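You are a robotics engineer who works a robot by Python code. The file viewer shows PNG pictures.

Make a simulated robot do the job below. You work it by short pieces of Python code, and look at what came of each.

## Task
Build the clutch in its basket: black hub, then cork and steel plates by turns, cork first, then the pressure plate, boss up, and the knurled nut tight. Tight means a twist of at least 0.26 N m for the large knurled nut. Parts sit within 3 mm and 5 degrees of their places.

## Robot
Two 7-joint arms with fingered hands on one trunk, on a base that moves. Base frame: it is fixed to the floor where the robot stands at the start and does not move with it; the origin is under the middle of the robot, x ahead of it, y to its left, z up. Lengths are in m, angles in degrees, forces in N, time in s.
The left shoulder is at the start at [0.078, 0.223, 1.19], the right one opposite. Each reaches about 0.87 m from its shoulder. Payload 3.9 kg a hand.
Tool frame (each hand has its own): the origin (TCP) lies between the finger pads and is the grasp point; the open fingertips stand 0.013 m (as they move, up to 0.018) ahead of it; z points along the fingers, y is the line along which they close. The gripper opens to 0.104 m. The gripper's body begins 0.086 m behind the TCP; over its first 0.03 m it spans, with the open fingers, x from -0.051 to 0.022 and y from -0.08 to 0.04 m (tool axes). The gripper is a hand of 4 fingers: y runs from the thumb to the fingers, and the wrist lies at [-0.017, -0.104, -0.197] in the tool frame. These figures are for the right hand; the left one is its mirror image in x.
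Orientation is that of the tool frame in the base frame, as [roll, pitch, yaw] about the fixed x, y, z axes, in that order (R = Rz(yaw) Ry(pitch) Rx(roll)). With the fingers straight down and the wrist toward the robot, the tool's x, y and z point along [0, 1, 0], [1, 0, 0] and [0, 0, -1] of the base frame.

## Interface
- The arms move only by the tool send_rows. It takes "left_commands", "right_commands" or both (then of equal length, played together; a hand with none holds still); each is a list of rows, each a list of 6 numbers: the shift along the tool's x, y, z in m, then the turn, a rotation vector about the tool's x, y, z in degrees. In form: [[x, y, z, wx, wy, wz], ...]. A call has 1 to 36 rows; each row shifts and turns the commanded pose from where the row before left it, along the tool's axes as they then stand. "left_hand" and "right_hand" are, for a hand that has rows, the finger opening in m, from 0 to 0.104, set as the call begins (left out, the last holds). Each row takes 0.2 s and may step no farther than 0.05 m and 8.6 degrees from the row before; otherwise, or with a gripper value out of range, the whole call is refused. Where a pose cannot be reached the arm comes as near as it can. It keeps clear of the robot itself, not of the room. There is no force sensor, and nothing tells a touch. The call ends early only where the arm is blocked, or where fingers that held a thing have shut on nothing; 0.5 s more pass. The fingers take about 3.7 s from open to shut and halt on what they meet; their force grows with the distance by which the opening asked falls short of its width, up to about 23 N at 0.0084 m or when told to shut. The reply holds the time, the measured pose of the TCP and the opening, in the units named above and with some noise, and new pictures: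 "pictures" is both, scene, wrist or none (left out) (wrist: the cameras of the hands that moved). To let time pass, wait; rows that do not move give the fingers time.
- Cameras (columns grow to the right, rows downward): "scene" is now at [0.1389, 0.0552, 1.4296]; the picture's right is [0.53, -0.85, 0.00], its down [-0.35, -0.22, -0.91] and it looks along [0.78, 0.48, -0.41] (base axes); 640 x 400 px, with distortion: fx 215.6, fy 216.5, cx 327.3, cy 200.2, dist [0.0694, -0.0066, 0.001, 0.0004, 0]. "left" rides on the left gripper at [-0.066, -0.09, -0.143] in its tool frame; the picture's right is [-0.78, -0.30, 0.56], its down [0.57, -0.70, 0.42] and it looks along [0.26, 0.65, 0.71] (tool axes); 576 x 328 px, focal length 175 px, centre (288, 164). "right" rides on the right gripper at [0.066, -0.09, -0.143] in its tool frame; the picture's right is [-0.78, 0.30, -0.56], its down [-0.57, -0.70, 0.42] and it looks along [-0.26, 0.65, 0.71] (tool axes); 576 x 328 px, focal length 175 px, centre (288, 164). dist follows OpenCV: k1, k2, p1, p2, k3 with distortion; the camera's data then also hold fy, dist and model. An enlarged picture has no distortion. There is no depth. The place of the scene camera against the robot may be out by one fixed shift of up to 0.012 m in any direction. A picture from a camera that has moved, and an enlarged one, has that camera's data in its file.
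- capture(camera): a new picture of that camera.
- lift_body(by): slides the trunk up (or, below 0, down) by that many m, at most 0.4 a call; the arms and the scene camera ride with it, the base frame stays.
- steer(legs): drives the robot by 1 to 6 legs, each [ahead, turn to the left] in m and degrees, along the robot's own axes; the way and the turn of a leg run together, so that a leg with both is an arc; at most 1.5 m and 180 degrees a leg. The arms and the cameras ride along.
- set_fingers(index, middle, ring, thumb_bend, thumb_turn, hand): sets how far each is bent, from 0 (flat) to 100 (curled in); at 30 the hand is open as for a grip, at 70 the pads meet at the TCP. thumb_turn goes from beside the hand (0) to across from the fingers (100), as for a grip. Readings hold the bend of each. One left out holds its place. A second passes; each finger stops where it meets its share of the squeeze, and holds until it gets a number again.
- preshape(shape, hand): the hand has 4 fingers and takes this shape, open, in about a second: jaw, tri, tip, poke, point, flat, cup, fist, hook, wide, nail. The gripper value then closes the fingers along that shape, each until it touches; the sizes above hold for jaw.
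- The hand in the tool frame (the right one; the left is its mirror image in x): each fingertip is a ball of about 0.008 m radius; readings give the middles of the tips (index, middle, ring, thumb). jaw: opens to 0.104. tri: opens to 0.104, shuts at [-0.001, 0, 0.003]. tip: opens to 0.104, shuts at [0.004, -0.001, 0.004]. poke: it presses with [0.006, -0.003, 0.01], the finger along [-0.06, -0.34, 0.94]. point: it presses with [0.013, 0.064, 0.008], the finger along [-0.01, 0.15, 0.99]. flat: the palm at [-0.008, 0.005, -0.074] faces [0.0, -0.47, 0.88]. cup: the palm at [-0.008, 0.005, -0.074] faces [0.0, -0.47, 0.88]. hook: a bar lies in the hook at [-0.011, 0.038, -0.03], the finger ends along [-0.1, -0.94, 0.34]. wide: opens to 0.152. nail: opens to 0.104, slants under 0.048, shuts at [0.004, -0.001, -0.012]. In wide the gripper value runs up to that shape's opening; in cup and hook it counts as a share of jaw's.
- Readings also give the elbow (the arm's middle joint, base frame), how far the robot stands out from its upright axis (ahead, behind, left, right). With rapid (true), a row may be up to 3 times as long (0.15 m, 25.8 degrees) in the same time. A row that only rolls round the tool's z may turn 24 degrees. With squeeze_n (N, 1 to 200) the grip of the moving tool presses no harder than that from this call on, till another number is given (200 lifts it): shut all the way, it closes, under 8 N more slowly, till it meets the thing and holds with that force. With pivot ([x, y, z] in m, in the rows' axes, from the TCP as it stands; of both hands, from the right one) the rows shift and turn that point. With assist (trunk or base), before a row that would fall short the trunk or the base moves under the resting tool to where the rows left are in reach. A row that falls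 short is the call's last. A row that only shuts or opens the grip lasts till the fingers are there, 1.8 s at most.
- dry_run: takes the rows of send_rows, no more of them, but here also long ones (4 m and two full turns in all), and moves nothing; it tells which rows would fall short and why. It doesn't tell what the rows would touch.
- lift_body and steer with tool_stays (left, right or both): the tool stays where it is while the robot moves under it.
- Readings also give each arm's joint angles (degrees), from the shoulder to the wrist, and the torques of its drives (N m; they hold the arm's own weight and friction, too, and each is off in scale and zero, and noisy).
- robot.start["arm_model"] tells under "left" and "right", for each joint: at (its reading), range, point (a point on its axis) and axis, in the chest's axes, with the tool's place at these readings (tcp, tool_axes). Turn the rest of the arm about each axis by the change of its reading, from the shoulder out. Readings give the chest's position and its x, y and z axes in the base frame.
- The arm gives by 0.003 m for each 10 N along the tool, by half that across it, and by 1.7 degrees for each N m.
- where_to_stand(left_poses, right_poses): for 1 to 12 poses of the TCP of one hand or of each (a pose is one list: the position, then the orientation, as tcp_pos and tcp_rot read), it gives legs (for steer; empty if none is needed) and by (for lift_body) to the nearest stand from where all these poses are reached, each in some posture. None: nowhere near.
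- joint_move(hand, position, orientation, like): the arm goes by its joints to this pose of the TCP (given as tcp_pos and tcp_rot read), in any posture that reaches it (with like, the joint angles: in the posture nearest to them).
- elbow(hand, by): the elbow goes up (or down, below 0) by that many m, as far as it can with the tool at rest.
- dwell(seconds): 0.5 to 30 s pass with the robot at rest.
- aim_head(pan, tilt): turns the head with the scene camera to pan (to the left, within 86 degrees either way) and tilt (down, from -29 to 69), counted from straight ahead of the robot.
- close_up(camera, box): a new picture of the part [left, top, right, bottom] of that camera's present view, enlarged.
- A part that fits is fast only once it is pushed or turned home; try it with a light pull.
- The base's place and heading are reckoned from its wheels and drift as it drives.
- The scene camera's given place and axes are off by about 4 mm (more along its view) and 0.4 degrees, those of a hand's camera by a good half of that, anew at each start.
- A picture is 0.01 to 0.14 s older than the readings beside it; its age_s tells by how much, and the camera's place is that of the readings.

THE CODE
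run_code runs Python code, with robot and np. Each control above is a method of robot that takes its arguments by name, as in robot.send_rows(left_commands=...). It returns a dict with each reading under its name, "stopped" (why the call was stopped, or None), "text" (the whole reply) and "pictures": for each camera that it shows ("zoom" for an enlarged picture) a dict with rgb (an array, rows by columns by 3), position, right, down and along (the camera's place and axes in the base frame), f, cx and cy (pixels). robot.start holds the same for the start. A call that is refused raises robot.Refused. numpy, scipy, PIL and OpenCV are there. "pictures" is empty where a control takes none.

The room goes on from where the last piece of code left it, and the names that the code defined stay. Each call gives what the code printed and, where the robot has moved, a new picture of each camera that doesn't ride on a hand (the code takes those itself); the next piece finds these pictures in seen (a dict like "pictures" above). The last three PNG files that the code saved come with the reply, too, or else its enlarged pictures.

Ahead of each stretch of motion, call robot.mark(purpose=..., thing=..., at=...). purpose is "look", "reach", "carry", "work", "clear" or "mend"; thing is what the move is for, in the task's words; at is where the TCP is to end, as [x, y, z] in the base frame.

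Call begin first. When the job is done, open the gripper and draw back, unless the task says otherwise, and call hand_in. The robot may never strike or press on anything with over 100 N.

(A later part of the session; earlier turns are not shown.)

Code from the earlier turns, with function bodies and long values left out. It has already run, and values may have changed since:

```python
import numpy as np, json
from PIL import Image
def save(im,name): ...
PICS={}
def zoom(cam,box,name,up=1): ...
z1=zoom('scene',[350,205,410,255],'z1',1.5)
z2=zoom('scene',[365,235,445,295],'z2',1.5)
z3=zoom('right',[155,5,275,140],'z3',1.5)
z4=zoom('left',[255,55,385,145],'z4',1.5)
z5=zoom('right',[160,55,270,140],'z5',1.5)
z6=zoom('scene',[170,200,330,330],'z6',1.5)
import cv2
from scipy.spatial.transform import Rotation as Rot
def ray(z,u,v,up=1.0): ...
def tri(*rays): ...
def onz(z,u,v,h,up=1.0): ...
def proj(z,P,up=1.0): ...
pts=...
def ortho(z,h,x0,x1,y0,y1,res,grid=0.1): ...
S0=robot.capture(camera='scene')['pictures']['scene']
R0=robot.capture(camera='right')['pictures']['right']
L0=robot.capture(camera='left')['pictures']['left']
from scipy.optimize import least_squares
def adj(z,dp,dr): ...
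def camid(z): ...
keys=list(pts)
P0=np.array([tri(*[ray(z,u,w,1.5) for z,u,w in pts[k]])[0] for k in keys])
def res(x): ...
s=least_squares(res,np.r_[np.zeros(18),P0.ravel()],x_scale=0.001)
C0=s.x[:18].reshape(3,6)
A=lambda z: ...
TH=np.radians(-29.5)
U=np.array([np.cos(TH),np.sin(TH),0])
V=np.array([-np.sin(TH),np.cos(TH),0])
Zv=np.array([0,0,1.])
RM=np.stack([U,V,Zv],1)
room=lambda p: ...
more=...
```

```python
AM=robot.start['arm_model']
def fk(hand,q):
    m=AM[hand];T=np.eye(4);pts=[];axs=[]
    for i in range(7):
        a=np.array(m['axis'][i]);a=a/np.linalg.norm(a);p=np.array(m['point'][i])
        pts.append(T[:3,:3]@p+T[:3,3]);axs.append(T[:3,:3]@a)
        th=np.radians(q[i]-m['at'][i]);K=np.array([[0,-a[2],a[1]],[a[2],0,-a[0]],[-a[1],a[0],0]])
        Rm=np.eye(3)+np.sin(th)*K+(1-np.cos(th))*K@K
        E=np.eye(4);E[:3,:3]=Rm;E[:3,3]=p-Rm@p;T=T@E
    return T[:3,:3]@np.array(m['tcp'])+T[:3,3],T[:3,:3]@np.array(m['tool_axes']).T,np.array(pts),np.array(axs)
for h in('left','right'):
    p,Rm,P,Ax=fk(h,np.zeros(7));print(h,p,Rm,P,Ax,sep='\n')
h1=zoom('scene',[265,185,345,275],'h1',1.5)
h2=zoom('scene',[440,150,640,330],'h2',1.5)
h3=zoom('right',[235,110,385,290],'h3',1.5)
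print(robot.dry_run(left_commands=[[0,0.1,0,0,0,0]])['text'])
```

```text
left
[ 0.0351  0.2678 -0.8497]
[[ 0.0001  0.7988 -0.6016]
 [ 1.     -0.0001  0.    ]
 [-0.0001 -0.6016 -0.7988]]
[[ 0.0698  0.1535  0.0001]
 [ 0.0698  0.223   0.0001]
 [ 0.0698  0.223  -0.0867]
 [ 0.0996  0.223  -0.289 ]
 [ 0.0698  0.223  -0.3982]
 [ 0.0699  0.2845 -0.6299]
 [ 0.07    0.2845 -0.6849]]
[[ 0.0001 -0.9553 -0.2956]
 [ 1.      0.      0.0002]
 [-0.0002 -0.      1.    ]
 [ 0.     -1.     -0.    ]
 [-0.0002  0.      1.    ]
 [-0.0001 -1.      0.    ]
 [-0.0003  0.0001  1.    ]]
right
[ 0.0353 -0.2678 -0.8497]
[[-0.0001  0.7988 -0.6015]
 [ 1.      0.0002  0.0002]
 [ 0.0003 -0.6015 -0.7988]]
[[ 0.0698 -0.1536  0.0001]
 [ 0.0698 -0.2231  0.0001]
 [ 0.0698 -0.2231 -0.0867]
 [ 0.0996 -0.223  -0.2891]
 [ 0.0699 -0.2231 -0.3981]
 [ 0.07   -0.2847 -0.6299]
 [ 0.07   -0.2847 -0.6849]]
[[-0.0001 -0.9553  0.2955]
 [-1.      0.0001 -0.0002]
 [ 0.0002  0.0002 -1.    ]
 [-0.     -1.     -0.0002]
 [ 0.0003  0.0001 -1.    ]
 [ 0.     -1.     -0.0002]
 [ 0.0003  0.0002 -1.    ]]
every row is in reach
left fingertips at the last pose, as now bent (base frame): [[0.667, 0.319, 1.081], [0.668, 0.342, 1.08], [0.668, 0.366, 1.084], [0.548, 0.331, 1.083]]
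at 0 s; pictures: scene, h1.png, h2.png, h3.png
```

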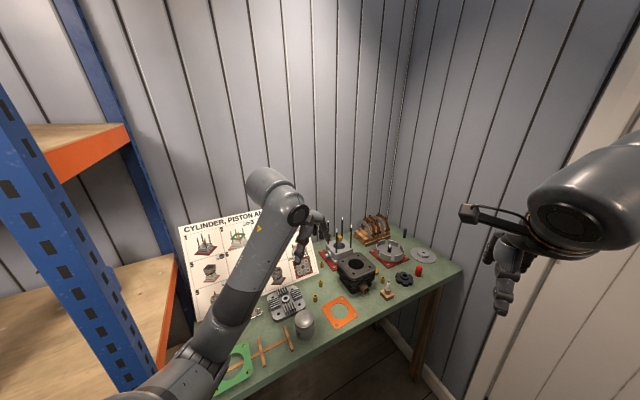

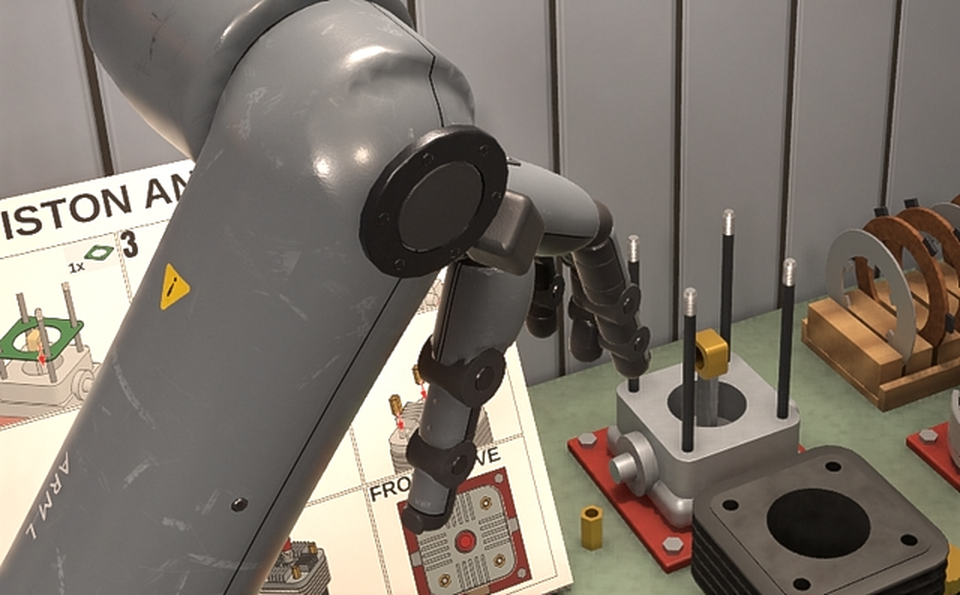

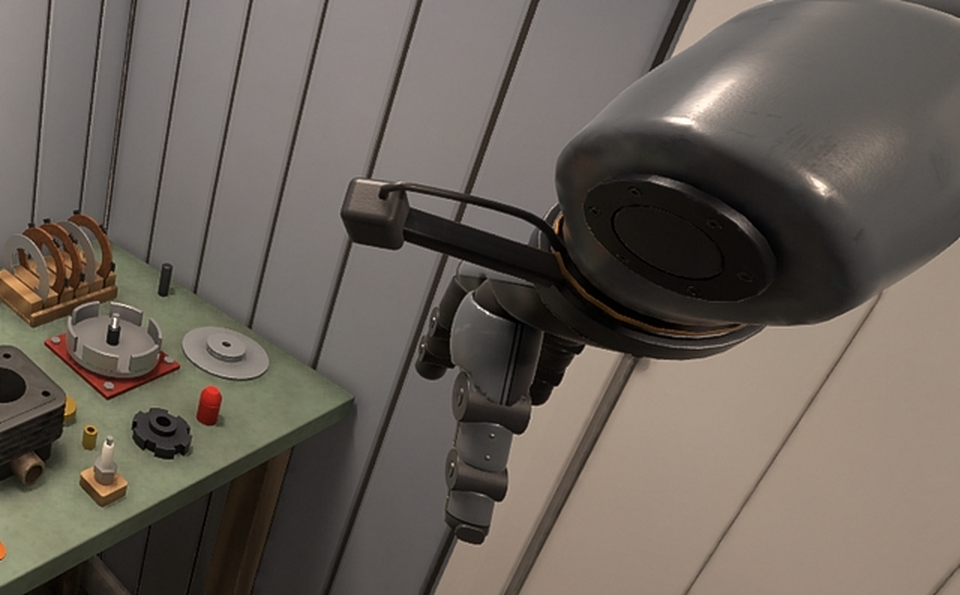

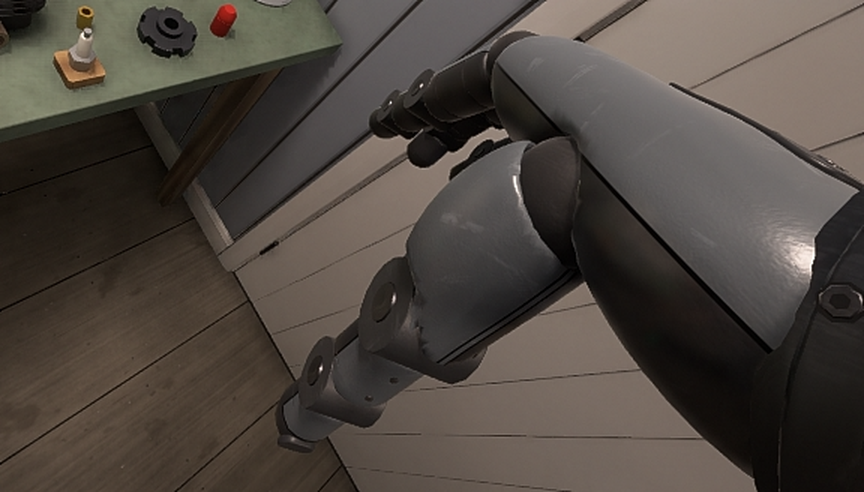

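```python
def Rz(a): return Rot.from_euler('z',a,degrees=True).as_matrix()
def Rx(a): return Rot.from_euler('x',a,degrees=True).as_matrix()
def Ry(a): return Rot.from_euler('y',a,degrees=True).as_matrix()
def Rdown(psi): return Rz(psi)@np.array([[0,1,0],[1,0,0],[0,0,-1.]])
def Rlay(phi,th):
    t=np.radians(th);z=np.array([np.cos(t),0,-np.sin(t)]);y=np.array([-np.sin(t),0,-np.cos(t)])
    return Rz(phi)@np.stack([np.cross(y,z),y,z],1)
LIM=np.array(AM['left']['range'])
def ikc(hand,p,Rm,q0,n=60,pull=0.15,qref=None):
    # pose in chest axes; null space pulls away from the limits (or to qref)
    q=np.array(q0,float);mid=LIM.mean(1);half=(LIM[:,1]-LIM[:,0])/2
    for it in range(n):
        t,Rc,P,Ax=fk(hand,q)
        e=np.r_[p-t,0.3*Rot.from_matrix(Rm@Rc.T).as_rotvec()]
        J=np.vstack([np.cross(Ax,t-P).T,0.3*Ax.T])
        Ji=J.T@np.linalg.inv(J@J.T+2e-4*np.eye(6))
        g=-((q-mid)/half)**7*0.8 if qref is None else np.radians(qref-q)
        dq=Ji@e+(pull if it<n-6 else 0)*(np.eye(7)-Ji@J)@g
        dq*=min(1,0.35/max(1e-9,np.abs(dq).max()))
        q=np.clip(q+np.degrees(dq),LIM[:,0],LIM[:,1])
    return q,np.linalg.norm(e),P
def ik(hand,st,p,Rm,q0,**k):
    Rb=Rz(st[2]);o=np.array([st[0],st[1],st[3]])
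    q,e,P=ikc(hand,Rb.T@(np.array(p)-o),Rb.T@Rm,q0,**k)
    return q,e,P@Rb.T+o
posesL=[('hub',[0.6595,0.5355,0.82],Rdown(30)),('hubpl',[0.709,0.671,0.85],Rdown(30)),
('C3',[0.791,0.821,0.906],Rdown(0)),('C3up',[0.791,0.821,0.96],Rdown(0)),('S1',[0.679,0.821,0.906],Rdown(0)),('S1up',[0.679,0.821,0.96],Rdown(0)),
('lay90',[0.709,0.64,0.87],Rlay(90,30)),('lay30',[0.68,0.655,0.87],Rlay(30,30)),
('pp',[0.8475,0.604,0.815],Rdown(10)),('nut',[0.5835,0.623,0.81],Rdown(60)),
('n90',[0.709,0.671,0.87],Rdown(100)),('n30',[0.709,0.671,0.87],Rdown(30)),('n-30',[0.709,0.671,0.87],Rdown(-30)),('n-80',[0.709,0.671,0.87],Rdown(-80))]
for st in ([0.36,0.17,50,1.29],[0.42,0.2,45,1.33],[0.40,0.22,30,1.33]):
    print(st);q=AM['left']['at']
    for n,p,Rm in posesL:
        if n=='pp': q=AM['left']['at']
        q,e,P=ik('left',st,p,Rm,q);print('%6s'%n,np.round(q),round(e,4),'elbow',P[3].round(2),'wrist',P[5].round(2))
```

```text
[0.36, 0.17, 50, 1.29]
   hub [  3.  14. -47. 102.  -7. -61.  34.] 0.0 elbow [0.22 0.43 1.01] wrist [0.56 0.5  1.02]
 hubpl [ 23.  16. -38.  86.  12. -59.  25.] 0.0 elbow [0.28 0.51 1.04] wrist [0.61 0.63 1.05]
    C3 [ 75.   6. -53.   5.  96. -48. -53.] 0.027 elbow [0.43 0.58 1.21] wrist [0.67 0.82 1.1 ]
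  C3up [ 74.  16. -55.  23.  91. -52. -40.] 0.0057 elbow [0.45 0.58 1.24] wrist [0.68 0.83 1.16]
    S1 [ 53.  41. -55.  65.  84. -47. -28.] 0.0 elbow [0.29 0.64 1.18] wrist [0.57 0.84 1.1 ]
  S1up [ 55.  45. -53.  72.  83. -52. -23.] 0.0 elbow [0.28 0.65 1.2 ] wrist [0.57 0.84 1.16]
 lay90 [ 68.  20. -93.  80.  52. -77. -55.] 0.0 elbow [0.41 0.6  1.19] wrist [0.73 0.52 1.06]
 lay30 [  64.   48.  -99.  105.   39.  -50. -106.] 0.0 elbow [0.28 0.66 1.22] wrist [0.59 0.58 1.06]
    pp [ 47.   1. -53.  48.  33. -41.  12.] 0.0 elbow [0.42 0.51 1.1 ] wrist [0.74 0.6  1.01]
   nut [  1.  22. -43. 102. -15. -68.  62.] 0.0 elbow [0.18 0.45 1.02] wrist [0.52 0.54 1.01]
   n90 [ 32.  -2. -37.  66. -18. -93.  93.] 0.0 elbow [0.38 0.47 1.05] wrist [0.71 0.57 1.07]
   n30 [ 27.  23. -44.  90.  16. -60.  32.] 0.0 elbow [0.27 0.54 1.06] wrist [0.61 0.63 1.07]
  n-30 [ 46.  32. -51.  75.  81. -58. -46.] 0.0 elbow [0.3  0.61 1.14] wrist [0.63 0.74 1.07]
  n-80 [  70.    5.  -48.   16.   92.  -89. -114.] 0.0065 elbow [0.44 0.56 1.19] wrist [0.7  0.77 1.07]
[0.42, 0.2, 45, 1.33]
   hub [-15.  16. -42. 108. -16. -53.  32.] 0.0 elbow [0.23 0.41 1.05] wrist [0.56 0.5  1.02]
 hubpl [  5.  21. -33.  98.   6. -56.  24.] 0.0 elbow [0.29 0.5  1.06] wrist [0.61 0.63 1.05]
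    C3 [ 43.  29. -35.  60.  63. -53. -29.] 0.0 elbow [0.41 0.63 1.16] wrist [0.69 0.84 1.1 ]
  C3up [ 43.  33. -34.  69.  63. -58. -23.] 0.0 elbow [0.39 0.65 1.17] wrist [0.69 0.84 1.16]
    S1 [ 25.  44. -29.  84.  66. -54. -27.] 0.0 elbow [0.29 0.64 1.15] wrist [0.57 0.84 1.1 ]
  S1up [ 26.  48. -27.  91.  67. -59. -22.] 0.0 elbow [0.28 0.65 1.17] wrist [0.57 0.84 1.16]
 lay90 [ 50.  31. -86.  95.  35. -84. -51.] 0.0 elbow [0.41 0.64 1.17] wrist [0.73 0.52 1.06]
 lay30 [  47.   58.  -95.  114.   22.  -51. -100.] 0.0 elbow [0.3  0.69 1.23] wrist [0.59 0.58 1.06]
    pp [ 26.   9. -45.  70.  17. -45.  13.] 0.0 elbow [0.41 0.52 1.08] wrist [0.74 0.6  1.01]
   nut [-19.  19. -33. 107. -25. -57.  57.] 0.0 elbow [0.2  0.4  1.06] wrist [0.52 0.54 1.01]
   n90 [ 11.  -2. -30.  81. -33. -90.  88.] 0.0 elbow [0.39 0.45 1.05] wrist [0.71 0.57 1.07]
   n30 [  7.  27. -36. 102.   8. -58.  30.] 0.0 elbow [0.28 0.53 1.07] wrist [0.61 0.63 1.07]
  n-30 [ 30.  46. -49.  93.  77. -52. -42.] 0.0 elbow [0.3  0.65 1.16] wrist [0.63 0.74 1.07]
  n-80 [ 48.  35. -57.  67.  99. -80. -96.] 0.0 elbow [0.4  0.65 1.19] wrist [0.71 0.78 1.07]
[0.4, 0.22, 30, 1.33]
   hub [-25.  17. -35. 113. -23. -52.  41.] 0.0 elbow [0.22 0.45 1.07] wrist [0.56 0.5  1.02]
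 hubpl [ -8.  26. -23. 107.   2. -56.  32.] 0.0 elbow [0.28 0.54 1.06] wrist [0.61 0.63 1.05]
    C3 [ 24.  45. -26.  80.  61. -51. -17.] 0.0 elbow [0.38 0.68 1.15] wrist [0.69 0.84 1.1 ]
  C3up [ 24.  50. -24.  87.  62. -56. -13.] 0.0 elbow [0.37 0.69 1.17] wrist [0.69 0.84 1.16]
    S1 [  4.  57. -17.  97.  67. -48. -18.] 0.0 elbow [0.27 0.68 1.17] wrist [0.57 0.84 1.1 ]
  S1up [  3.  62. -13. 104.  69. -52. -14.] 0.0 elbow [0.26 0.69 1.19] wrist [0.57 0.84 1.16]
 lay90 [ 41.  45. -81. 105.  34. -87. -43.] 0.0 elbow [0.44 0.68 1.18] wrist [0.73 0.52 1.06]
 lay30 [ 36.  71. -91. 122.  14. -52. -88.] 0.0 elbow [0.33 0.73 1.25] wrist [0.59 0.58 1.06]
    pp [ 13.  15. -32.  82.  10. -49.  16.] 0.0 elbow [0.4  0.54 1.06] wrist [0.74 0.6  1.01]
   nut [-32.  15. -24. 112. -31. -56.  63.] 0.0 elbow [0.2  0.42 1.08] wrist [0.52 0.54 1.01]
   n90 [  1.  -2. -18.  91. -38. -91.  87.] 0.0 elbow [0.39 0.45 1.04] wrist [0.71 0.57 1.07]
   n30 [ -8.  28. -24. 111.   3. -59.  33.] 0.0 elbow [0.27 0.55 1.07] wrist [0.61 0.63 1.07]
  n-30 [ 11.  58. -36. 105.  74. -46. -35.] 0.0 elbow [0.29 0.69 1.17] wrist [0.63 0.74 1.07]
  n-80 [ 31.  52. -45.  85.  98. -75. -89.] 0.0 elbow [0.38 0.7  1.18] wrist [0.71 0.78 1.07]
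at 0 s; pictures: none, as the robot has not moved
```

```python
o,d=ray(A(z6),152,122,1.5);o=room(o);d=room(d)
for vv in(0.85,0.925): print('poster top',o+d*(vv-o[1])/d[1])
print('poster bottom',room(onz(A(z6),793,343,0.797,1.5)),room(onz(A(z6),242,549,0.797,1.5)))
posesR=[('ready',[0.66,0.52,0.97],Rdown(90)),('hub',[0.6595,0.5355,0.82],Rdown(90)),('hubpl',[0.709,0.671,0.85],Rdown(90)),
('park',[0.80,0.45,0.90],Rdown(90)),('pp',[0.8475,0.604,0.815],Rdown(55)),('nut',[0.5835,0.623,0.81],Rdown(90)),
('n170',[0.709,0.671,0.87],Rdown(170)),('n140',[0.709,0.671,0.87],Rdown(140)),('n90',[0.709,0.671,0.87],Rdown(90)),('n30',[0.709,0.671,0.87],Rdown(30)),('n0',[0.709,0.671,0.87],Rdown(0)),('n-20',[0.709,0.671,0.87],Rdown(-20))]
for st in ([0.42,0.23,45,1.29],):
    print(st);q=[20,30,-10,110,0,90,0]
    print(fk('right',AM['right']['at'])[0])
    q=AM['right']['at']
    for n,p,Rm in posesR:
        q,e,P=ik('right',st,p,Rm,q);print('%6s'%n,np.round(q),round(e,4),'elbow',P[3].round(2),'wrist',P[5].round(2))
    q=AM['left']['at']
    for n,p,Rm in posesR:
        q,e,P=ik('right',st,p,Rm,q);print('%6s'%n,np.round(q),round(e,4),'elbow',P[3].round(2),'wrist',P[5].round(2))
    q=AM['left']['at']
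    for n,p,Rm in [('ready',[0.60,0.76,1.05],Rdown(10))]+posesL[2:9]:
        q,e,P=ik('left',st,p,Rm,q);print('%6s'%n,np.round(q),round(e,4),'elbow',P[3].round(2),'wrist',P[5].round(2))
```

```text
poster top [-0.0288  0.85    1.0728]
poster top [-0.0411  0.925   1.037 ]
poster bottom [0.3869 0.7241 0.797 ] [-0.035   0.7294  0.797 ]
[0.42, 0.23, 45, 1.29]
[ 0.5367 -0.042  -0.0391]
 ready [  69.   52.  -81.  126. -135.   55. -125.] 0.0 elbow [0.92 0.19 1.26] wrist [0.68 0.42 1.17]
   hub [  59.   39.  -92.  107. -154.   44. -120.] 0.0 elbow [0.89 0.22 1.19] wrist [0.68 0.43 1.02]
 hubpl [  83.   23. -106.   76. -121.   25. -129.] 0.0 elbow [0.85 0.33 1.27] wrist [0.73 0.57 1.05]
  park [  77.   72. -105.  119. -134.   23. -135.] 0.0 elbow [0.93 0.11 1.32] wrist [0.82 0.35 1.1 ]
    pp [  72.   36.  -99.   81. -142.   42.  -98.] 0.0 elbow [0.89 0.26 1.23] wrist [0.8  0.51 1.01]
   nut [  79.   12. -106.   86. -146.   41. -100.] 0.0 elbow [0.81 0.36 1.23] wrist [0.6  0.52 1.01]
  n170 [  98.   -6. -144.   39. -158.  -59. -112.] 0.0 elbow [0.73 0.41 1.28] wrist [0.81 0.67 1.07]
  n140 [ 106.    2. -141.   61. -147.  -33. -101.] 0.0 elbow [0.75 0.41 1.34] wrist [0.8  0.62 1.07]
   n90 [  94.   20. -117.   78. -117.   20. -118.] 0.0 elbow [0.83 0.36 1.32] wrist [0.73 0.57 1.07]
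   n30 [  90.    8. -106.   71. -122.   66.  -67.] 0.0 elbow [0.79 0.39 1.28] wrist [0.63 0.6  1.07]
    n0 [  87.   -2. -104.   53. -112.   81.  -54.] 0.0 elbow [0.75 0.4  1.25] wrist [0.6  0.65 1.07]
  n-20 [  84.   -9. -102.   37. -106.   89.  -47.] 0.0 elbow [0.71 0.41 1.23] wrist [0.61 0.69 1.07]
 ready [  6.  20. -53. 133.   7. -84.  17.] 0.0 elbow [0.71 0.11 1.01] wrist [0.68 0.42 1.17]
   hub [  2.  21. -57. 111.   2. -58.  18.] 0.0 elbow [0.7  0.08 1.01] wrist [0.68 0.43 1.02]
 hubpl [ 27.  10. -54.  88.  16. -58.  18.] 0.0 elbow [0.75 0.22 1.04] wrist [0.73 0.57 1.05]
  park [ -0.  47. -37. 130.  30. -60.   9.] 0.0 elbow [ 0.78 -0.    1.08] wrist [0.82 0.35 1.1 ]
    pp [ 17.  14. -44.  86.  -2. -59.  43.] 0.0 elbow [0.74 0.17 1.02] wrist [0.8  0.51 1.01]
   nut [ 16.   7. -68.  92.  -2. -58.  33.] 0.0 elbow [0.7  0.19 1.01] wrist [0.6  0.52 1.01]
  n170 [ 61.  11. -65.  59.  97. -71. -77.] 0.0 elbow [0.81 0.33 1.16] wrist [0.81 0.67 1.07]
  n140 [ 55.  22. -69.  81.  81. -52. -38.] 0.0 elbow [0.84 0.28 1.15] wrist [0.8  0.62 1.07]
   n90 [ 41.  22. -69.  93.  25. -54.  36.] 0.0 elbow [0.82 0.23 1.09] wrist [0.73 0.57 1.07]
   n30 [ 35.   2. -66.  79.  -5. -88.  88.] 0.0 elbow [0.73 0.27 1.06] wrist [0.63 0.6  1.07]
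    n0 [  41.   -9.  -65.   64.   -0. -102.  114.] 0.0 elbow [0.69 0.32 1.08] wrist [0.6  0.65 1.07]
  n-20 [  51.  -13.  -68.   52.   17. -108.  134.] 0.0 elbow [0.69 0.35 1.11] wrist [0.61 0.69 1.07]
 ready [  6.  46.  -3. 130.  55. -83.   1.] 0.0 elbow [0.21 0.62 1.09] wrist [0.49 0.76 1.25]
    C3 [ 38.  30. -31.  74.  56. -60. -20.] 0.0 elbow [0.38 0.66 1.11] wrist [0.69 0.84 1.1 ]
  C3up [ 40.  34. -30.  81.  57. -65. -15.] 0.0 elbow [0.38 0.67 1.12] wrist [0.69 0.84 1.16]
    S1 [ 21.  45. -25.  96.  61. -60. -20.] 0.0 elbow [0.27 0.66 1.1 ] wrist [0.57 0.84 1.1 ]
  S1up [ 24.  49. -24. 101.  64. -64. -15.] 0.0 elbow [0.26 0.67 1.12] wrist [0.57 0.84 1.16]
 lay90 [ 57.  32. -89. 103.  41. -88. -44.] 0.0 elbow [0.43 0.68 1.16] wrist [0.73 0.52 1.06]
 lay30 [ 52.  60. -97. 123.  23. -57. -96.] 0.0 elbow [0.3  0.72 1.21] wrist [0.59 0.58 1.06]
    pp [ 28.  15. -52.  81.  17. -51.  24.] 0.0 elbow [0.4  0.58 1.05] wrist [0.74 0.6  1.01]
at 0 s; pictures: none, as the robot has not moved
```

```python
LAST=dict(robot.start)
def upd(r):
    for k,v in r.items():
        if k not in('pictures',): LAST[k]=v
    if r.get('stopped'): print('STOPPED:',r['stopped'])
    return r
def pose(h,r=None):
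    r=r or LAST
    return np.array(r[h+'_tcp_pos'],float),Rot.from_euler('xyz',r[h+'_tcp_rot'],degrees=True).as_matrix()
def eul(Rm): return [float(a) for a in Rot.from_matrix(Rm).as_euler('xyz',degrees=True)]
def fl(p): return [float(round(a,4)) for a in p]
def show(h):
    p,Rm=pose(h);print(h,'t',LAST['t'],'room',room(p),'base',p,LAST[h+'_tcp_rot'],'gap',LAST[h+'_finger_gap'],'\n  q',LAST[h+'_joint angles'],'elbow',room(LAST[h+'_elbow']).round(3),'tq',LAST[h+'_joint torques'])
def mkpath(start,wps,v=0.2,w=38,blend=0.04,n=None,ease=True):
    # poses along a corner-rounded line through wps, slow at both ends
    P=[start]+list(wps)
    L=[max(np.linalg.norm(b[0]-a[0])/v,np.degrees(Rot.from_matrix(a[1].T@b[1]).magnitude())/w,1e-3) for a,b in zip(P,P[1:])]
    T=np.r_[0,np.cumsum(L)]
    def lin(t):
        i=min(max(np.searchsorted(T,t,side='right')-1,0),len(L)-1);s=(t-T[i])/L[i];a,b=P[i],P[i+1]
        return a[0]+s*(b[0]-a[0]),a[1]@Rot.from_rotvec(s*Rot.from_matrix(a[1].T@b[1]).as_rotvec()).as_matrix()
    def mix(a,b,s): return a[0]+s*(b[0]-a[0]),a[1]@Rot.from_rotvec(s*Rot.from_matrix(a[1].T@b[1]).as_rotvec()).as_matrix()
    def at(t):
        for i in range(1,len(L)):
            b=min(blend/v,L[i-1]/2,L[i]/2)
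            if b>0 and abs(t-T[i])<b:
                s=(t-T[i]+b)/(2*b);return mix(mix(lin(T[i]-b),P[i],s),mix(P[i],lin(T[i]+b),s),s)
        return lin(t)
    if n is None: n=int(np.ceil(T[-1]/0.2))+(2 if ease else 0)
    wt=np.ones(n)
    if ease:
        for i,f in enumerate((0.33,0.67)):
            if i<n: wt[i]=min(wt[i],f);wt[n-1-i]=min(wt[n-1-i],f)
    return [at(t) for t in np.cumsum(wt)/wt.sum()*T[-1]]
def torows(start,poses):
    rows=[];a=start
    for b in poses:
        rows.append([float(x) for x in np.r_[a[1].T@(b[0]-a[0]),Rot.from_matrix(a[1].T@b[1]).as_rotvec(degrees=True)]]);a=b
    return rows
CMD={}
def send(paths,**kw):
    n=len(next(iter(paths.values())))
    for i in range(0,n,36):
        a={h+'_commands':torows(CMD[h],ps[i:i+36]) for h,ps in paths.items()}
        r=upd(robot.send_rows(**a,**kw))
        for h,ps in paths.items(): CMD[h]=ps[min(i+36,n)-1]
        if r.get('stopped') or 'short' in r['text']: print(r['text'][:600]);break
    for h in paths:
        p,Rm=pose(h);print(h,'err mm(room)',(room(p-CMD[h][0])*1000).round(1),'deg',room(Rot.from_matrix(Rm@CMD[h][1].T).as_rotvec(degrees=True)).round(2))
    return r
def B(p,Rm): return RM@np.array(p,float),RM@Rm   # room -> base
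def go(h,wps,v=0.2,w=38,blend=0.04,n=None,hand=None,**kw):
    if hand is not None: kw[h+'_hand']=float(hand)
    return send({h:mkpath(CMD[h],wps,v,w,blend,n)},**kw)
st=[0.42,0.23,45]
def inrobot(p,Rm): return Rz(st[2]).T@(np.array(p)-[st[0],st[1],0]),Rz(st[2]).T@Rm
pr=inrobot([0.66,0.525,0.96],Rdown(90));pl=inrobot([0.60,0.74,1.06],Rdown(10))
print(pr[0],eul(pr[1]),pl[0],eul(pl[1]))
robot.mark(purpose='reach',thing='black hub',at=fl(RM@[0.66,0.525,0.96]))
upd(robot.lift_body(by=0.10))
r=upd(robot.joint_move(hand='right',position=fl(pr[0]),orientation=eul(pr[1]),like=[6,20,-53,131,7,-82,17]))
print(r['text'])
```

```text
[0.3783 0.0389 0.96  ] [180.0, 0.0, 135.0] [0.4879 0.2333 1.06  ] [180.0, 0.0, 54.999999999999986]
t: 6.4
left_tcp_pos: [0.5087, 0.3311, 1.1844]
left_tcp_rot: [179.9, -0.1, 90.0]
left_finger_gap: 0.1037
left_shape: jaw
left_bend: [30.0, 30.0, 30.0, 30.0, 98.0]
left_fingertips: [[-0.0123, 0.0592, 0.0026], [0.0119, 0.0598, 0.0042], [0.035, 0.0599, 0.0002], [0.0003, -0.0607, 0.0013]]
left_joint angles: [23.5, 33.9, 11.6, 129.5, 36.2, -114.8, 19.2]
left_joint torques: [7.13, 5.37, 4.43, 4.64, -0.85, 0.82, 0.09]
left_elbow: [0.2154, 0.3782, 1.0867]
right_tcp_pos: [0.3771, 0.0388, 0.96]
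right_tcp_rot: [-179.9, -0.2, 134.9]
right_finger_gap: 0.1037
right_shape: jaw
right_bend: [30.0, 30.0, 30.0, 30.0, 98.0]
right_fingertips: [[0.0121, 0.0589, 0.0031], [-0.0107, 0.06, 0.0046], [-0.0349, 0.0597, 0.0008], [-0.0007, -0.0592, 0.0013]]
right_joint angles: [6.3, 19.5, -53.1, 131.5, 7.1, -82.8, 17.5]
right_joint torques: [7.18, -3.05, 2.92, 9.1, -0.63, 0.91, -0.05]
right_elbow: [0.1226, -0.2974, 1.0105]
trunk travel left (down, up): [-0.741, 0.199]
robot x, y, heading: [0.0019, 0.0002, 0.3]
stands out: [0.585, 0.241, 0.452, 0.371]
chest position: [-0.0002, -0.0006, 1.2895]
chest axes: [[1.0, 0.0, 0.0], [0.0, 1.0, -0.0001], [0.0, 0.0001, 1.0]]
head pan, tilt: [31.9, 24.1]
at 6 s; pictures: scene
```

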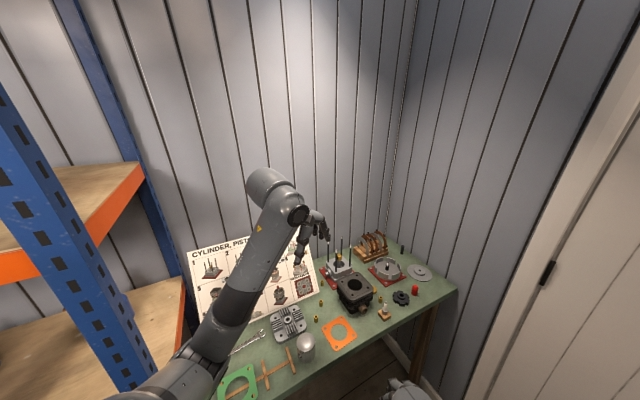

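```python
CMD['right']=pr; CMD['left']=pose('left')
ps=mkpath(CMD['left'],[pl]);print(len(ps),robot.dry_run(left_commands=torows(CMD['left'],ps))['text'])
robot.mark(purpose='reach',thing='cork plate',at=fl(RM@[0.60,0.74,1.06]))
send({'left':ps});show('left');show('right');print(LAST['stands out'],LAST['chest position'])
def cap(cam,name,up=1.5):
    z=robot.capture(camera=cam)['pictures'][cam];PICS[name]=z
    im=Image.fromarray(z['rgb'].astype(np.uint8));im.resize((int(im.width*up),int(im.height*up)),Image.LANCZOS).save(name+'.png');return z
cap('left','l1');cap('right','r1')
r=robot.capture(camera='left');print(r.keys(),r['text'])
```

```text
7 every row is in reach
left fingertips at the last pose, as now bent (base frame): [[0.528, 0.19, 1.057], [0.542, 0.208, 1.056], [0.556, 0.228, 1.06], [0.437, 0.268, 1.059]]
STOPPED: stopped in row 4 (left hand): the arm was blocked; the commanded pose is now the measured one
t: 7.4
left_tcp_pos: [0.5054, 0.312, 1.1638]
left_tcp_rot: [-179.9, -0.2, 83.7]
left_finger_gap: 0.1037
left_shape: jaw
left_bend: [30.0, 30.0, 30.0, 30.0, 98.0]
left_fingertips: [[-0.0123, 0.0592, 0.0026], [0.0119, 0.0598, 0.0042], [0.035, 0.0599, 0.0002], [0.0003, -0.0607, 0.0013]]
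left_joint angles: [19.0, 36.3, 9.8, 131.7, 41.3, -109.5, 18.4]
left_joint torques: [6.43, 5.82, 5.81, 4.43, -0.91, 0.77, 0.07]
left_elbow: [0.1939, 0.39, 1.0827]
right_tcp_pos: [0.3785, 0.0381, 0.9601]
right_tcp_rot: [-180.0, -0.1, 135.1]
right_finger_gap: 0.1037
right_shape: jaw
right_bend: [30.0, 30.0, 30.0, 30
left err mm(room) [-23.5  77.1 103.8] deg [ 0.18  0.13 28.7 ]
left t 7.4 room [0.2862 0.5204 1.1638] base [0.5054 0.312  1.1638] [-179.9, -0.2, 83.7] gap 0.1037 
  q [19.0, 36.3, 9.8, 131.7, 41.3, -109.5, 18.4] elbow [-0.023  0.435  1.083] tq [6.43, 5.82, 5.81, 4.43, -0.91, 0.77, 0.07]
right t 7.4 room [0.3107 0.2195 0.9601] base [0.3785 0.0381 0.9601] [-180.0, -0.1, 135.1] gap 0.1037 
  q [6.3, 19.5, -53.1, 131.5, 7.1, -82.7, 17.4] elbow [ 0.253 -0.198  1.01 ] tq [6.53, -2.08, 2.63, 9.12, -0.67, 0.99, -0.02]
[0.584, 0.241, 0.465, 0.371] [0.0006, 0.0003, 1.2873]
dict_keys(['stopped', 'text', 'taken', 'pictures']) taken
at 7 s; pictures: scene, l1.png, r1.png
```

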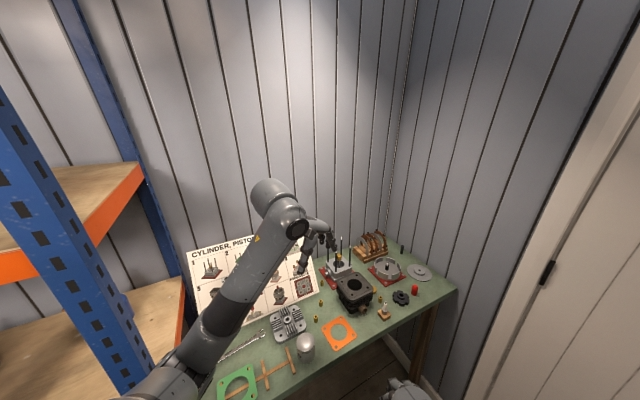

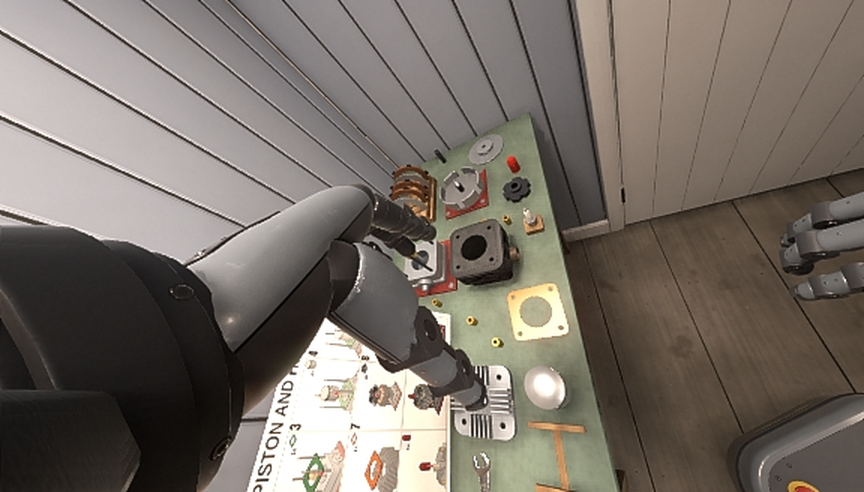

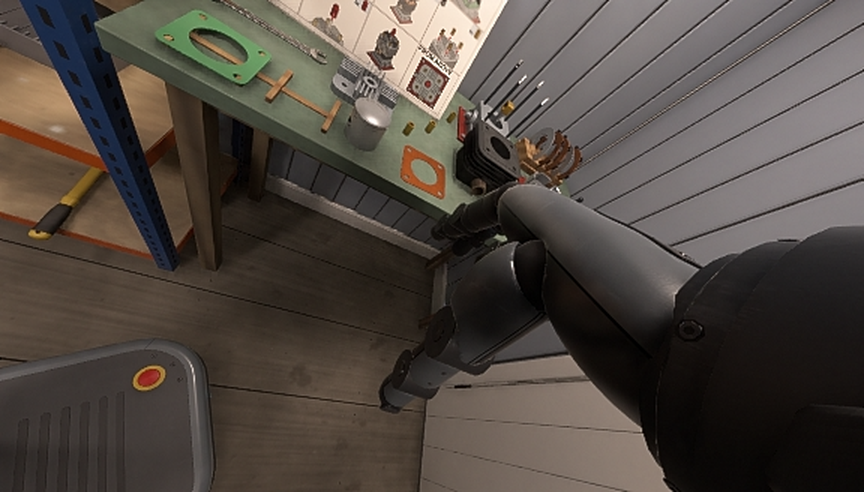

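```python
print(LAST['text'][-500:])
z=PICS['r1']
for n,(u,v) in {'post foot L':(158,267),'post foot mid':(170,271),'post foot R':(178,266),'leg':(213,271),'base corner':(205,350)}.items(): print(n,onz(z,u,v,0,1.5),room(onz(z,u,v,0,1.5)))
print('table left corner',room(onz(z,97,20,0.797,1.5)))
sc=seen['scene']
for u,v in((0,85),(80,225),(150,372),(0,180),(110,385)):
    o,d=ray(sc,u,v);o=room(o);d=room(d);print(o+d*(0.5-o[1])/d[1])
zoom('right',[0,0,220,200],'a',1.5);zoom('scene',[0,150,330,400],'b',1.5)
```

```text
0.67, 0.99, -0.02]
right_elbow: [0.1226, -0.2974, 1.0105]
left joints allow a turn about the tool's z of: [210.0, -130.0]
trunk travel left (down, up): [-0.741, 0.199]
robot x, y, heading: [0.0019, 0.0002, 0.3]
stands out: [0.584, 0.241, 0.465, 0.371]
chest position: [0.0006, 0.0003, 1.2873]
chest axes: [[1.0, -0.0002, -0.0006], [0.0002, 1.0, 0.0007], [0.0006, -0.0007, 1.0]]
head pan, tilt: [31.9, 24.1]
stopped in row 4 (left hand): the arm was blocked; the commanded pose is now the measured one
post foot L [ 0.1363  0.4812 -0.    ] [-0.1183  0.4859 -0.    ]
post foot mid [0.1625 0.4633 0.    ] [-0.0867  0.4833  0.    ]
post foot R [0.1819 0.4778 0.    ] [-0.077   0.5054  0.    ]
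leg [0.2674 0.4462 0.    ] [0.013 0.52  0.   ]
base corner [0.2268 0.1901 0.    ] [0.1038 0.2771 0.    ]
table left corner [-0.0507  0.4879  0.797 ]
[-0.0622  0.5     1.5367]
[-0.0628  0.5     1.3778]
[-0.0677  0.5     1.0693]
[-0.0987  0.5     1.4447]
[-0.1162  0.5     1.0825]
at 7 s; pictures: a.png, b.png
```

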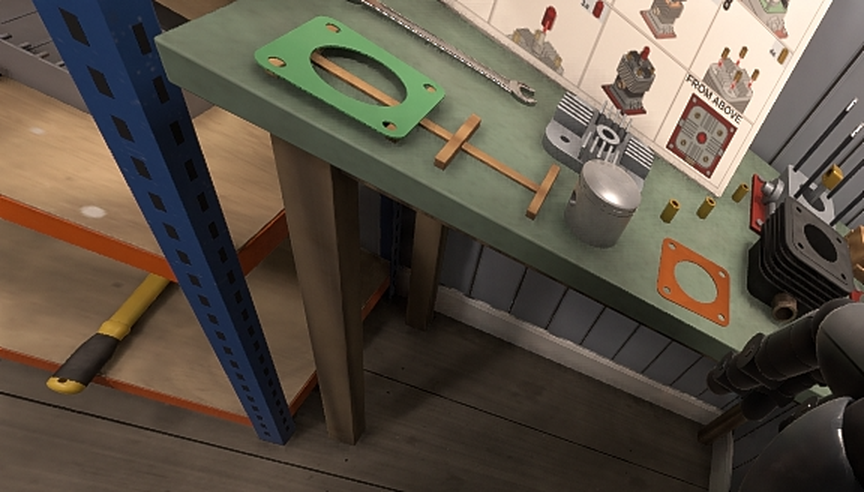

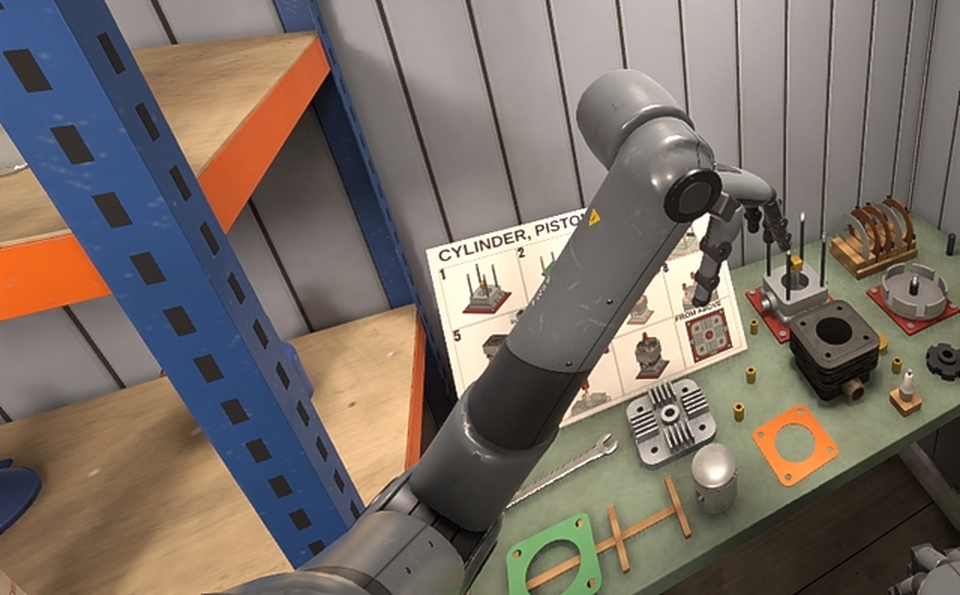

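```python
def chest():
    return np.array(LAST['chest position']),np.array(LAST['chest axes']).T
def predict(h,ps,q=None,every=1):
    o,Rc=chest();q=np.array(LAST[h+'_joint angles'] if q is None else q,float)
    for i,(p,Rm) in enumerate(ps):
        q,e,P=ikc(h,Rc.T@(p-o),Rc.T@Rm,q,n=8,pull=0);P=P@Rc.T+o
        if i%every==0 or i==len(ps)-1: print(i,q.round(0),round(e,4),'elbow',room(P[3]).round(3),'wrist',room(P[5]).round(3))
    return q
predict('left',[pose('left')],q=[23.5,33.9,11.6,129.5,36.2,-114.8,19.2])
CMD['left']=pose('left')
pl=(np.array([0.525,0.215,1.08]),CMD['left'][1])
ps=mkpath(CMD['left'],[(CMD['left'][0]+[0.015,-0.025,-0.005],pl[1]),pl],v=0.12);predict('left',ps)
```

```text
0 [  21.   32.   10.  131.   38. -112.   16.] 0.0 elbow [-0.007  0.425  1.074] wrist [0.184 0.494 1.361]
0 [  20.   36.    8.  131.   41. -109.   19.] 0.0 elbow [-0.02   0.437  1.083] wrist [0.191 0.49  1.359]
1 [  21.   36.    5.  131.   39. -109.   21.] 0.0 elbow [-0.013  0.437  1.084] wrist [0.203 0.483 1.356]
2 [  21.   35.    2.  131.   37. -107.   22.] 0.0 elbow [-0.012  0.432  1.08 ] wrist [0.215 0.471 1.344]
3 [  19.   34.   -1.  131.   34. -105.   24.] 0.0 elbow [-0.015  0.425  1.073] wrist [0.224 0.458 1.327]
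4 [  18.   33.   -5.  131.   31. -103.   25.] 0.0 elbow [-0.018  0.418  1.067] wrist [0.232 0.445 1.31 ]
5 [  17.   33.   -8.  131.   28. -101.   26.] 0.0 elbow [-0.021  0.412  1.062] wrist [0.241 0.432 1.294]
6 [ 16.  32. -11. 131.  26. -99.  27.] 0.0 elbow [-0.022  0.408  1.058] wrist [0.246 0.424 1.282]
7 [ 16.  32. -12. 130.  25. -98.  28.] 0.0 elbow [-0.022  0.406  1.057] wrist [0.249 0.419 1.277]
at 7 s; pictures: none, as the robot has not moved
```

```python
robot.mark(purpose='reach',thing='black hub',at=fl(RM@[0.674,0.511,0.96]))
r=upd(robot.steer(legs=[[0.15,-10],[0.33,22]]))
print(r['robot x, y, heading'],room([*r['robot x, y, heading'][:2],0]),r['stopped'])
if not r['stopped']:
    r=upd(robot.aim_head(pan=10,tilt=55))
show('left');show('right');print(LAST['chest position'],LAST['chest axes'])
cap('left','l1');cap('right','r1');
```

```text
[0.4835, -0.0118, 11.5] [0.4266 0.2278 0.    ] None
left t 12.5 room [0.601  0.8004 1.1625] base [0.9172 0.4007 1.1625] [-180.0, 0.0, 95.4] gap 0.1037 
  q [19.1, 36.3, 9.7, 131.7, 41.3, -109.5, 18.4] elbow [0.314 0.653 1.083] tq [7.27, 5.86, 5.43, 4.57, -0.9, 0.79, 0.07]
right t 12.5 room [0.6881 0.5099 0.9597] base [0.85   0.1049 0.9597] [-179.9, 0.0, 147.0] gap 0.1037 
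  q [6.3, 19.5, -53.2, 131.5, 7.0, -82.8, 17.5] elbow [0.716 0.089 1.011] tq [6.88, -2.47, 2.71, 9.14, -0.69, 0.98, -0.03]
[0.4865, -0.0096, 1.2879] [[0.9791, 0.2034, -0.0002], [-0.2034, 0.9791, -0.0001], [0.0001, 0.0001, 1.0]]
at 13 s; pictures: scene, l1.png, r1.png
```

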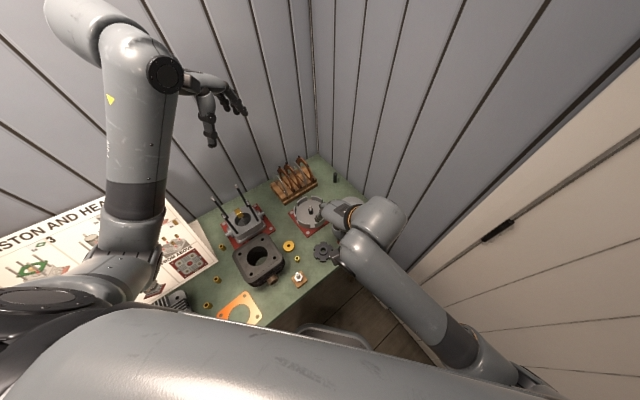

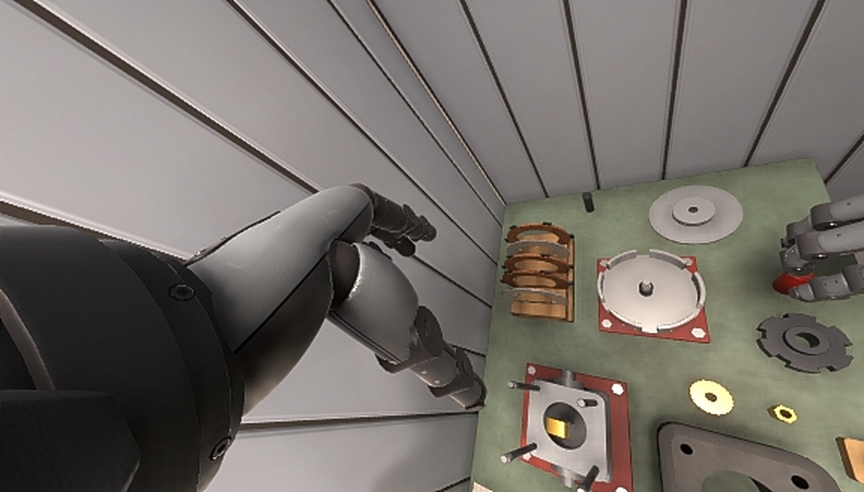

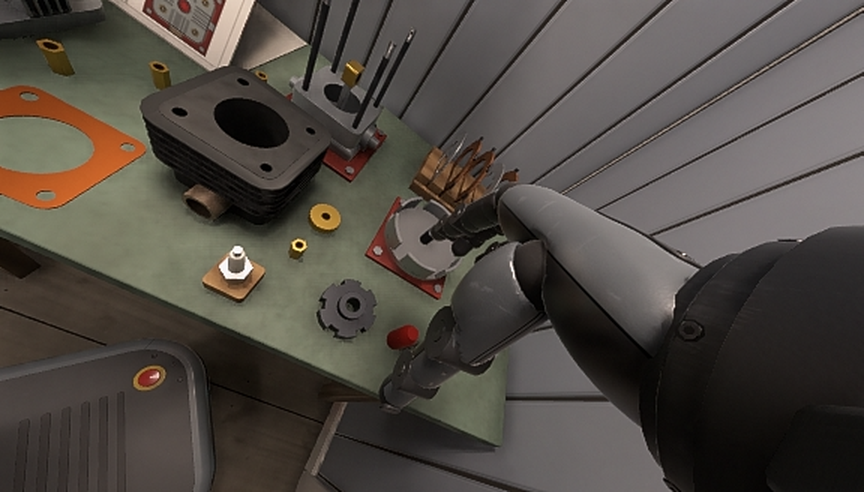

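```python
CMD['left']=pose('left');CMD['right']=pose('right')
def zat(cam,p,half,name,up=1.5,full=None):
    f=full or robot.capture(camera=cam)['pictures'][cam]
    P=RM@np.array(p,float);d=P-f['position'];d/=np.linalg.norm(d)
    a=np.cross(d,f['down']);a/=np.linalg.norm(a);b=np.cross(d,a)
    uv=proj(f,[P+half*(np.cos(t)*a+np.sin(t)*b) for t in np.linspace(0,6.28,16)])
    H,W=f['rgb'].shape[:2]
    box=[max(0,uv[:,0].min()),max(0,uv[:,1].min()),min(W,uv[:,0].max()+1),min(H,uv[:,1].max()+1)]
    z=zoom(cam,box,name,up);z['cam']=cam
    if cam!='scene': z['tool']=pose(cam)
    return z
zat('left',[0.709,0.671,0.83],0.085,'lb0',2)
zat('right',[0.66,0.535,0.815],0.045,'rh0',2)
zat('left',[0.66,0.535,0.815],0.045,'lh0',2);
```

```text
at 13 s; pictures: lb0.png, rh0.png, lh0.png
```

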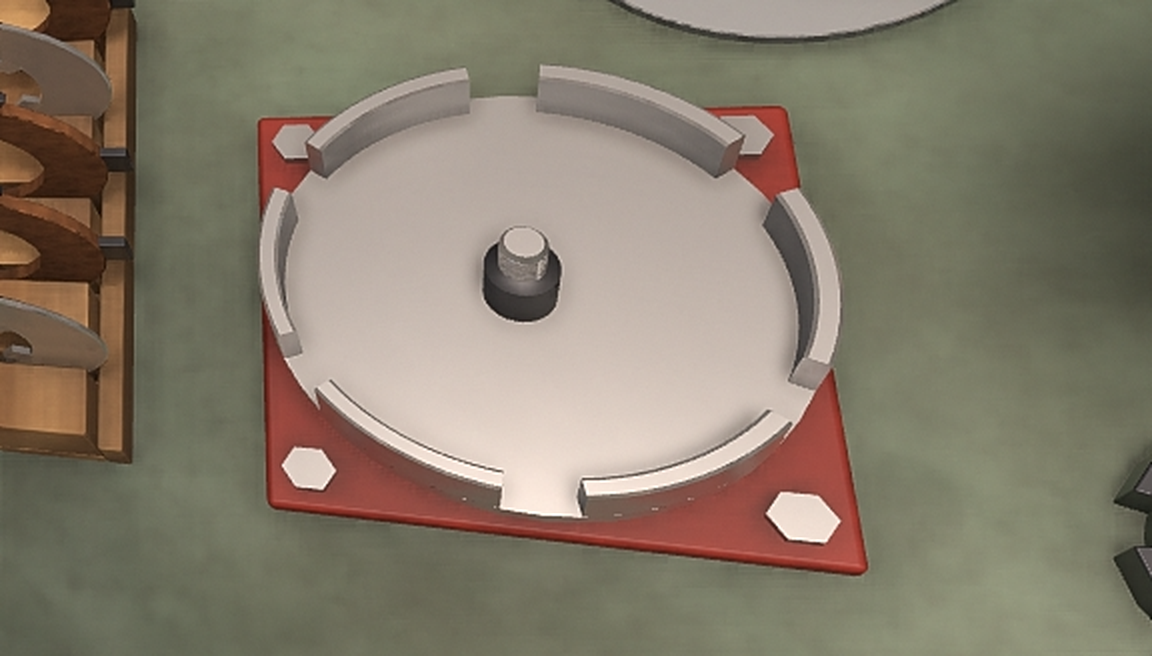

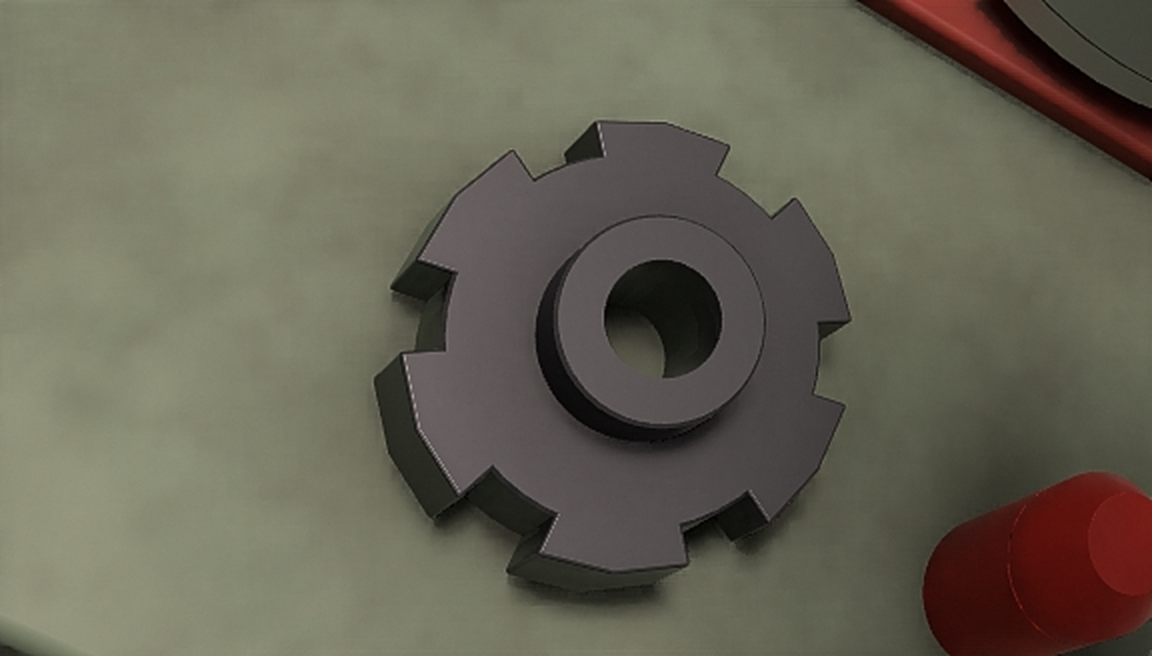

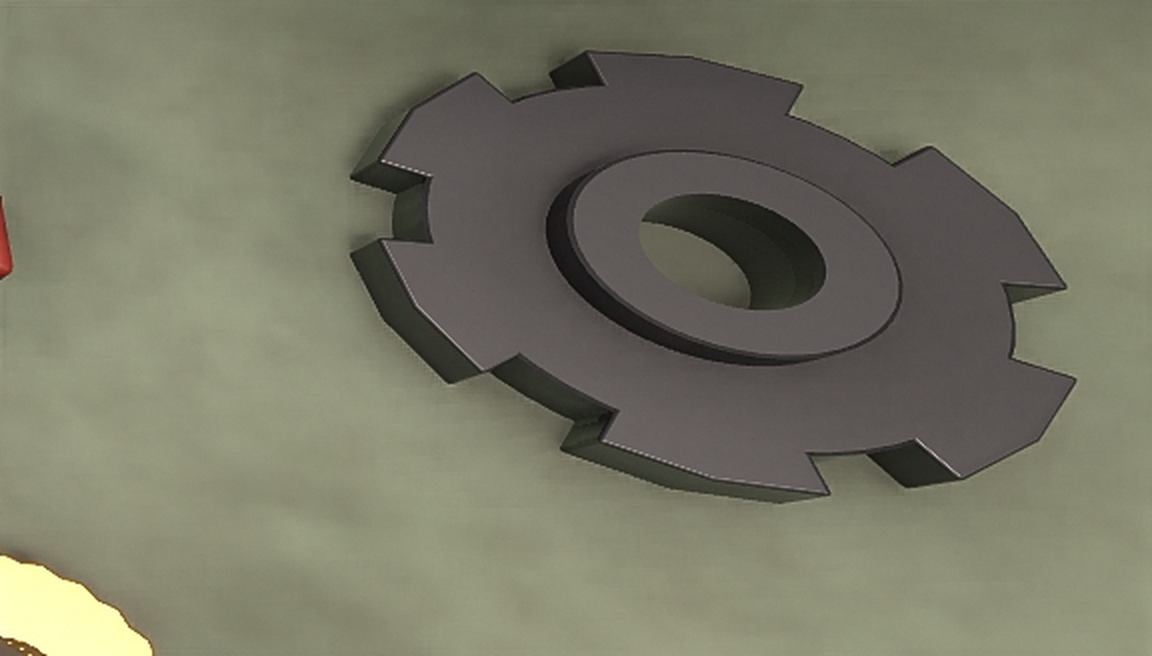

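```python
zat('right',[0.66,0.64,0.82],0.10,'rb0',2)
zat('scene',[0.68,0.62,0.82],0.12,'sb0',2)
zat('scene',[0.735,0.82,0.86],0.085,'sr0',2);
```

```text
at 13 s; pictures: rb0.png, sb0.png, sr0.png
```

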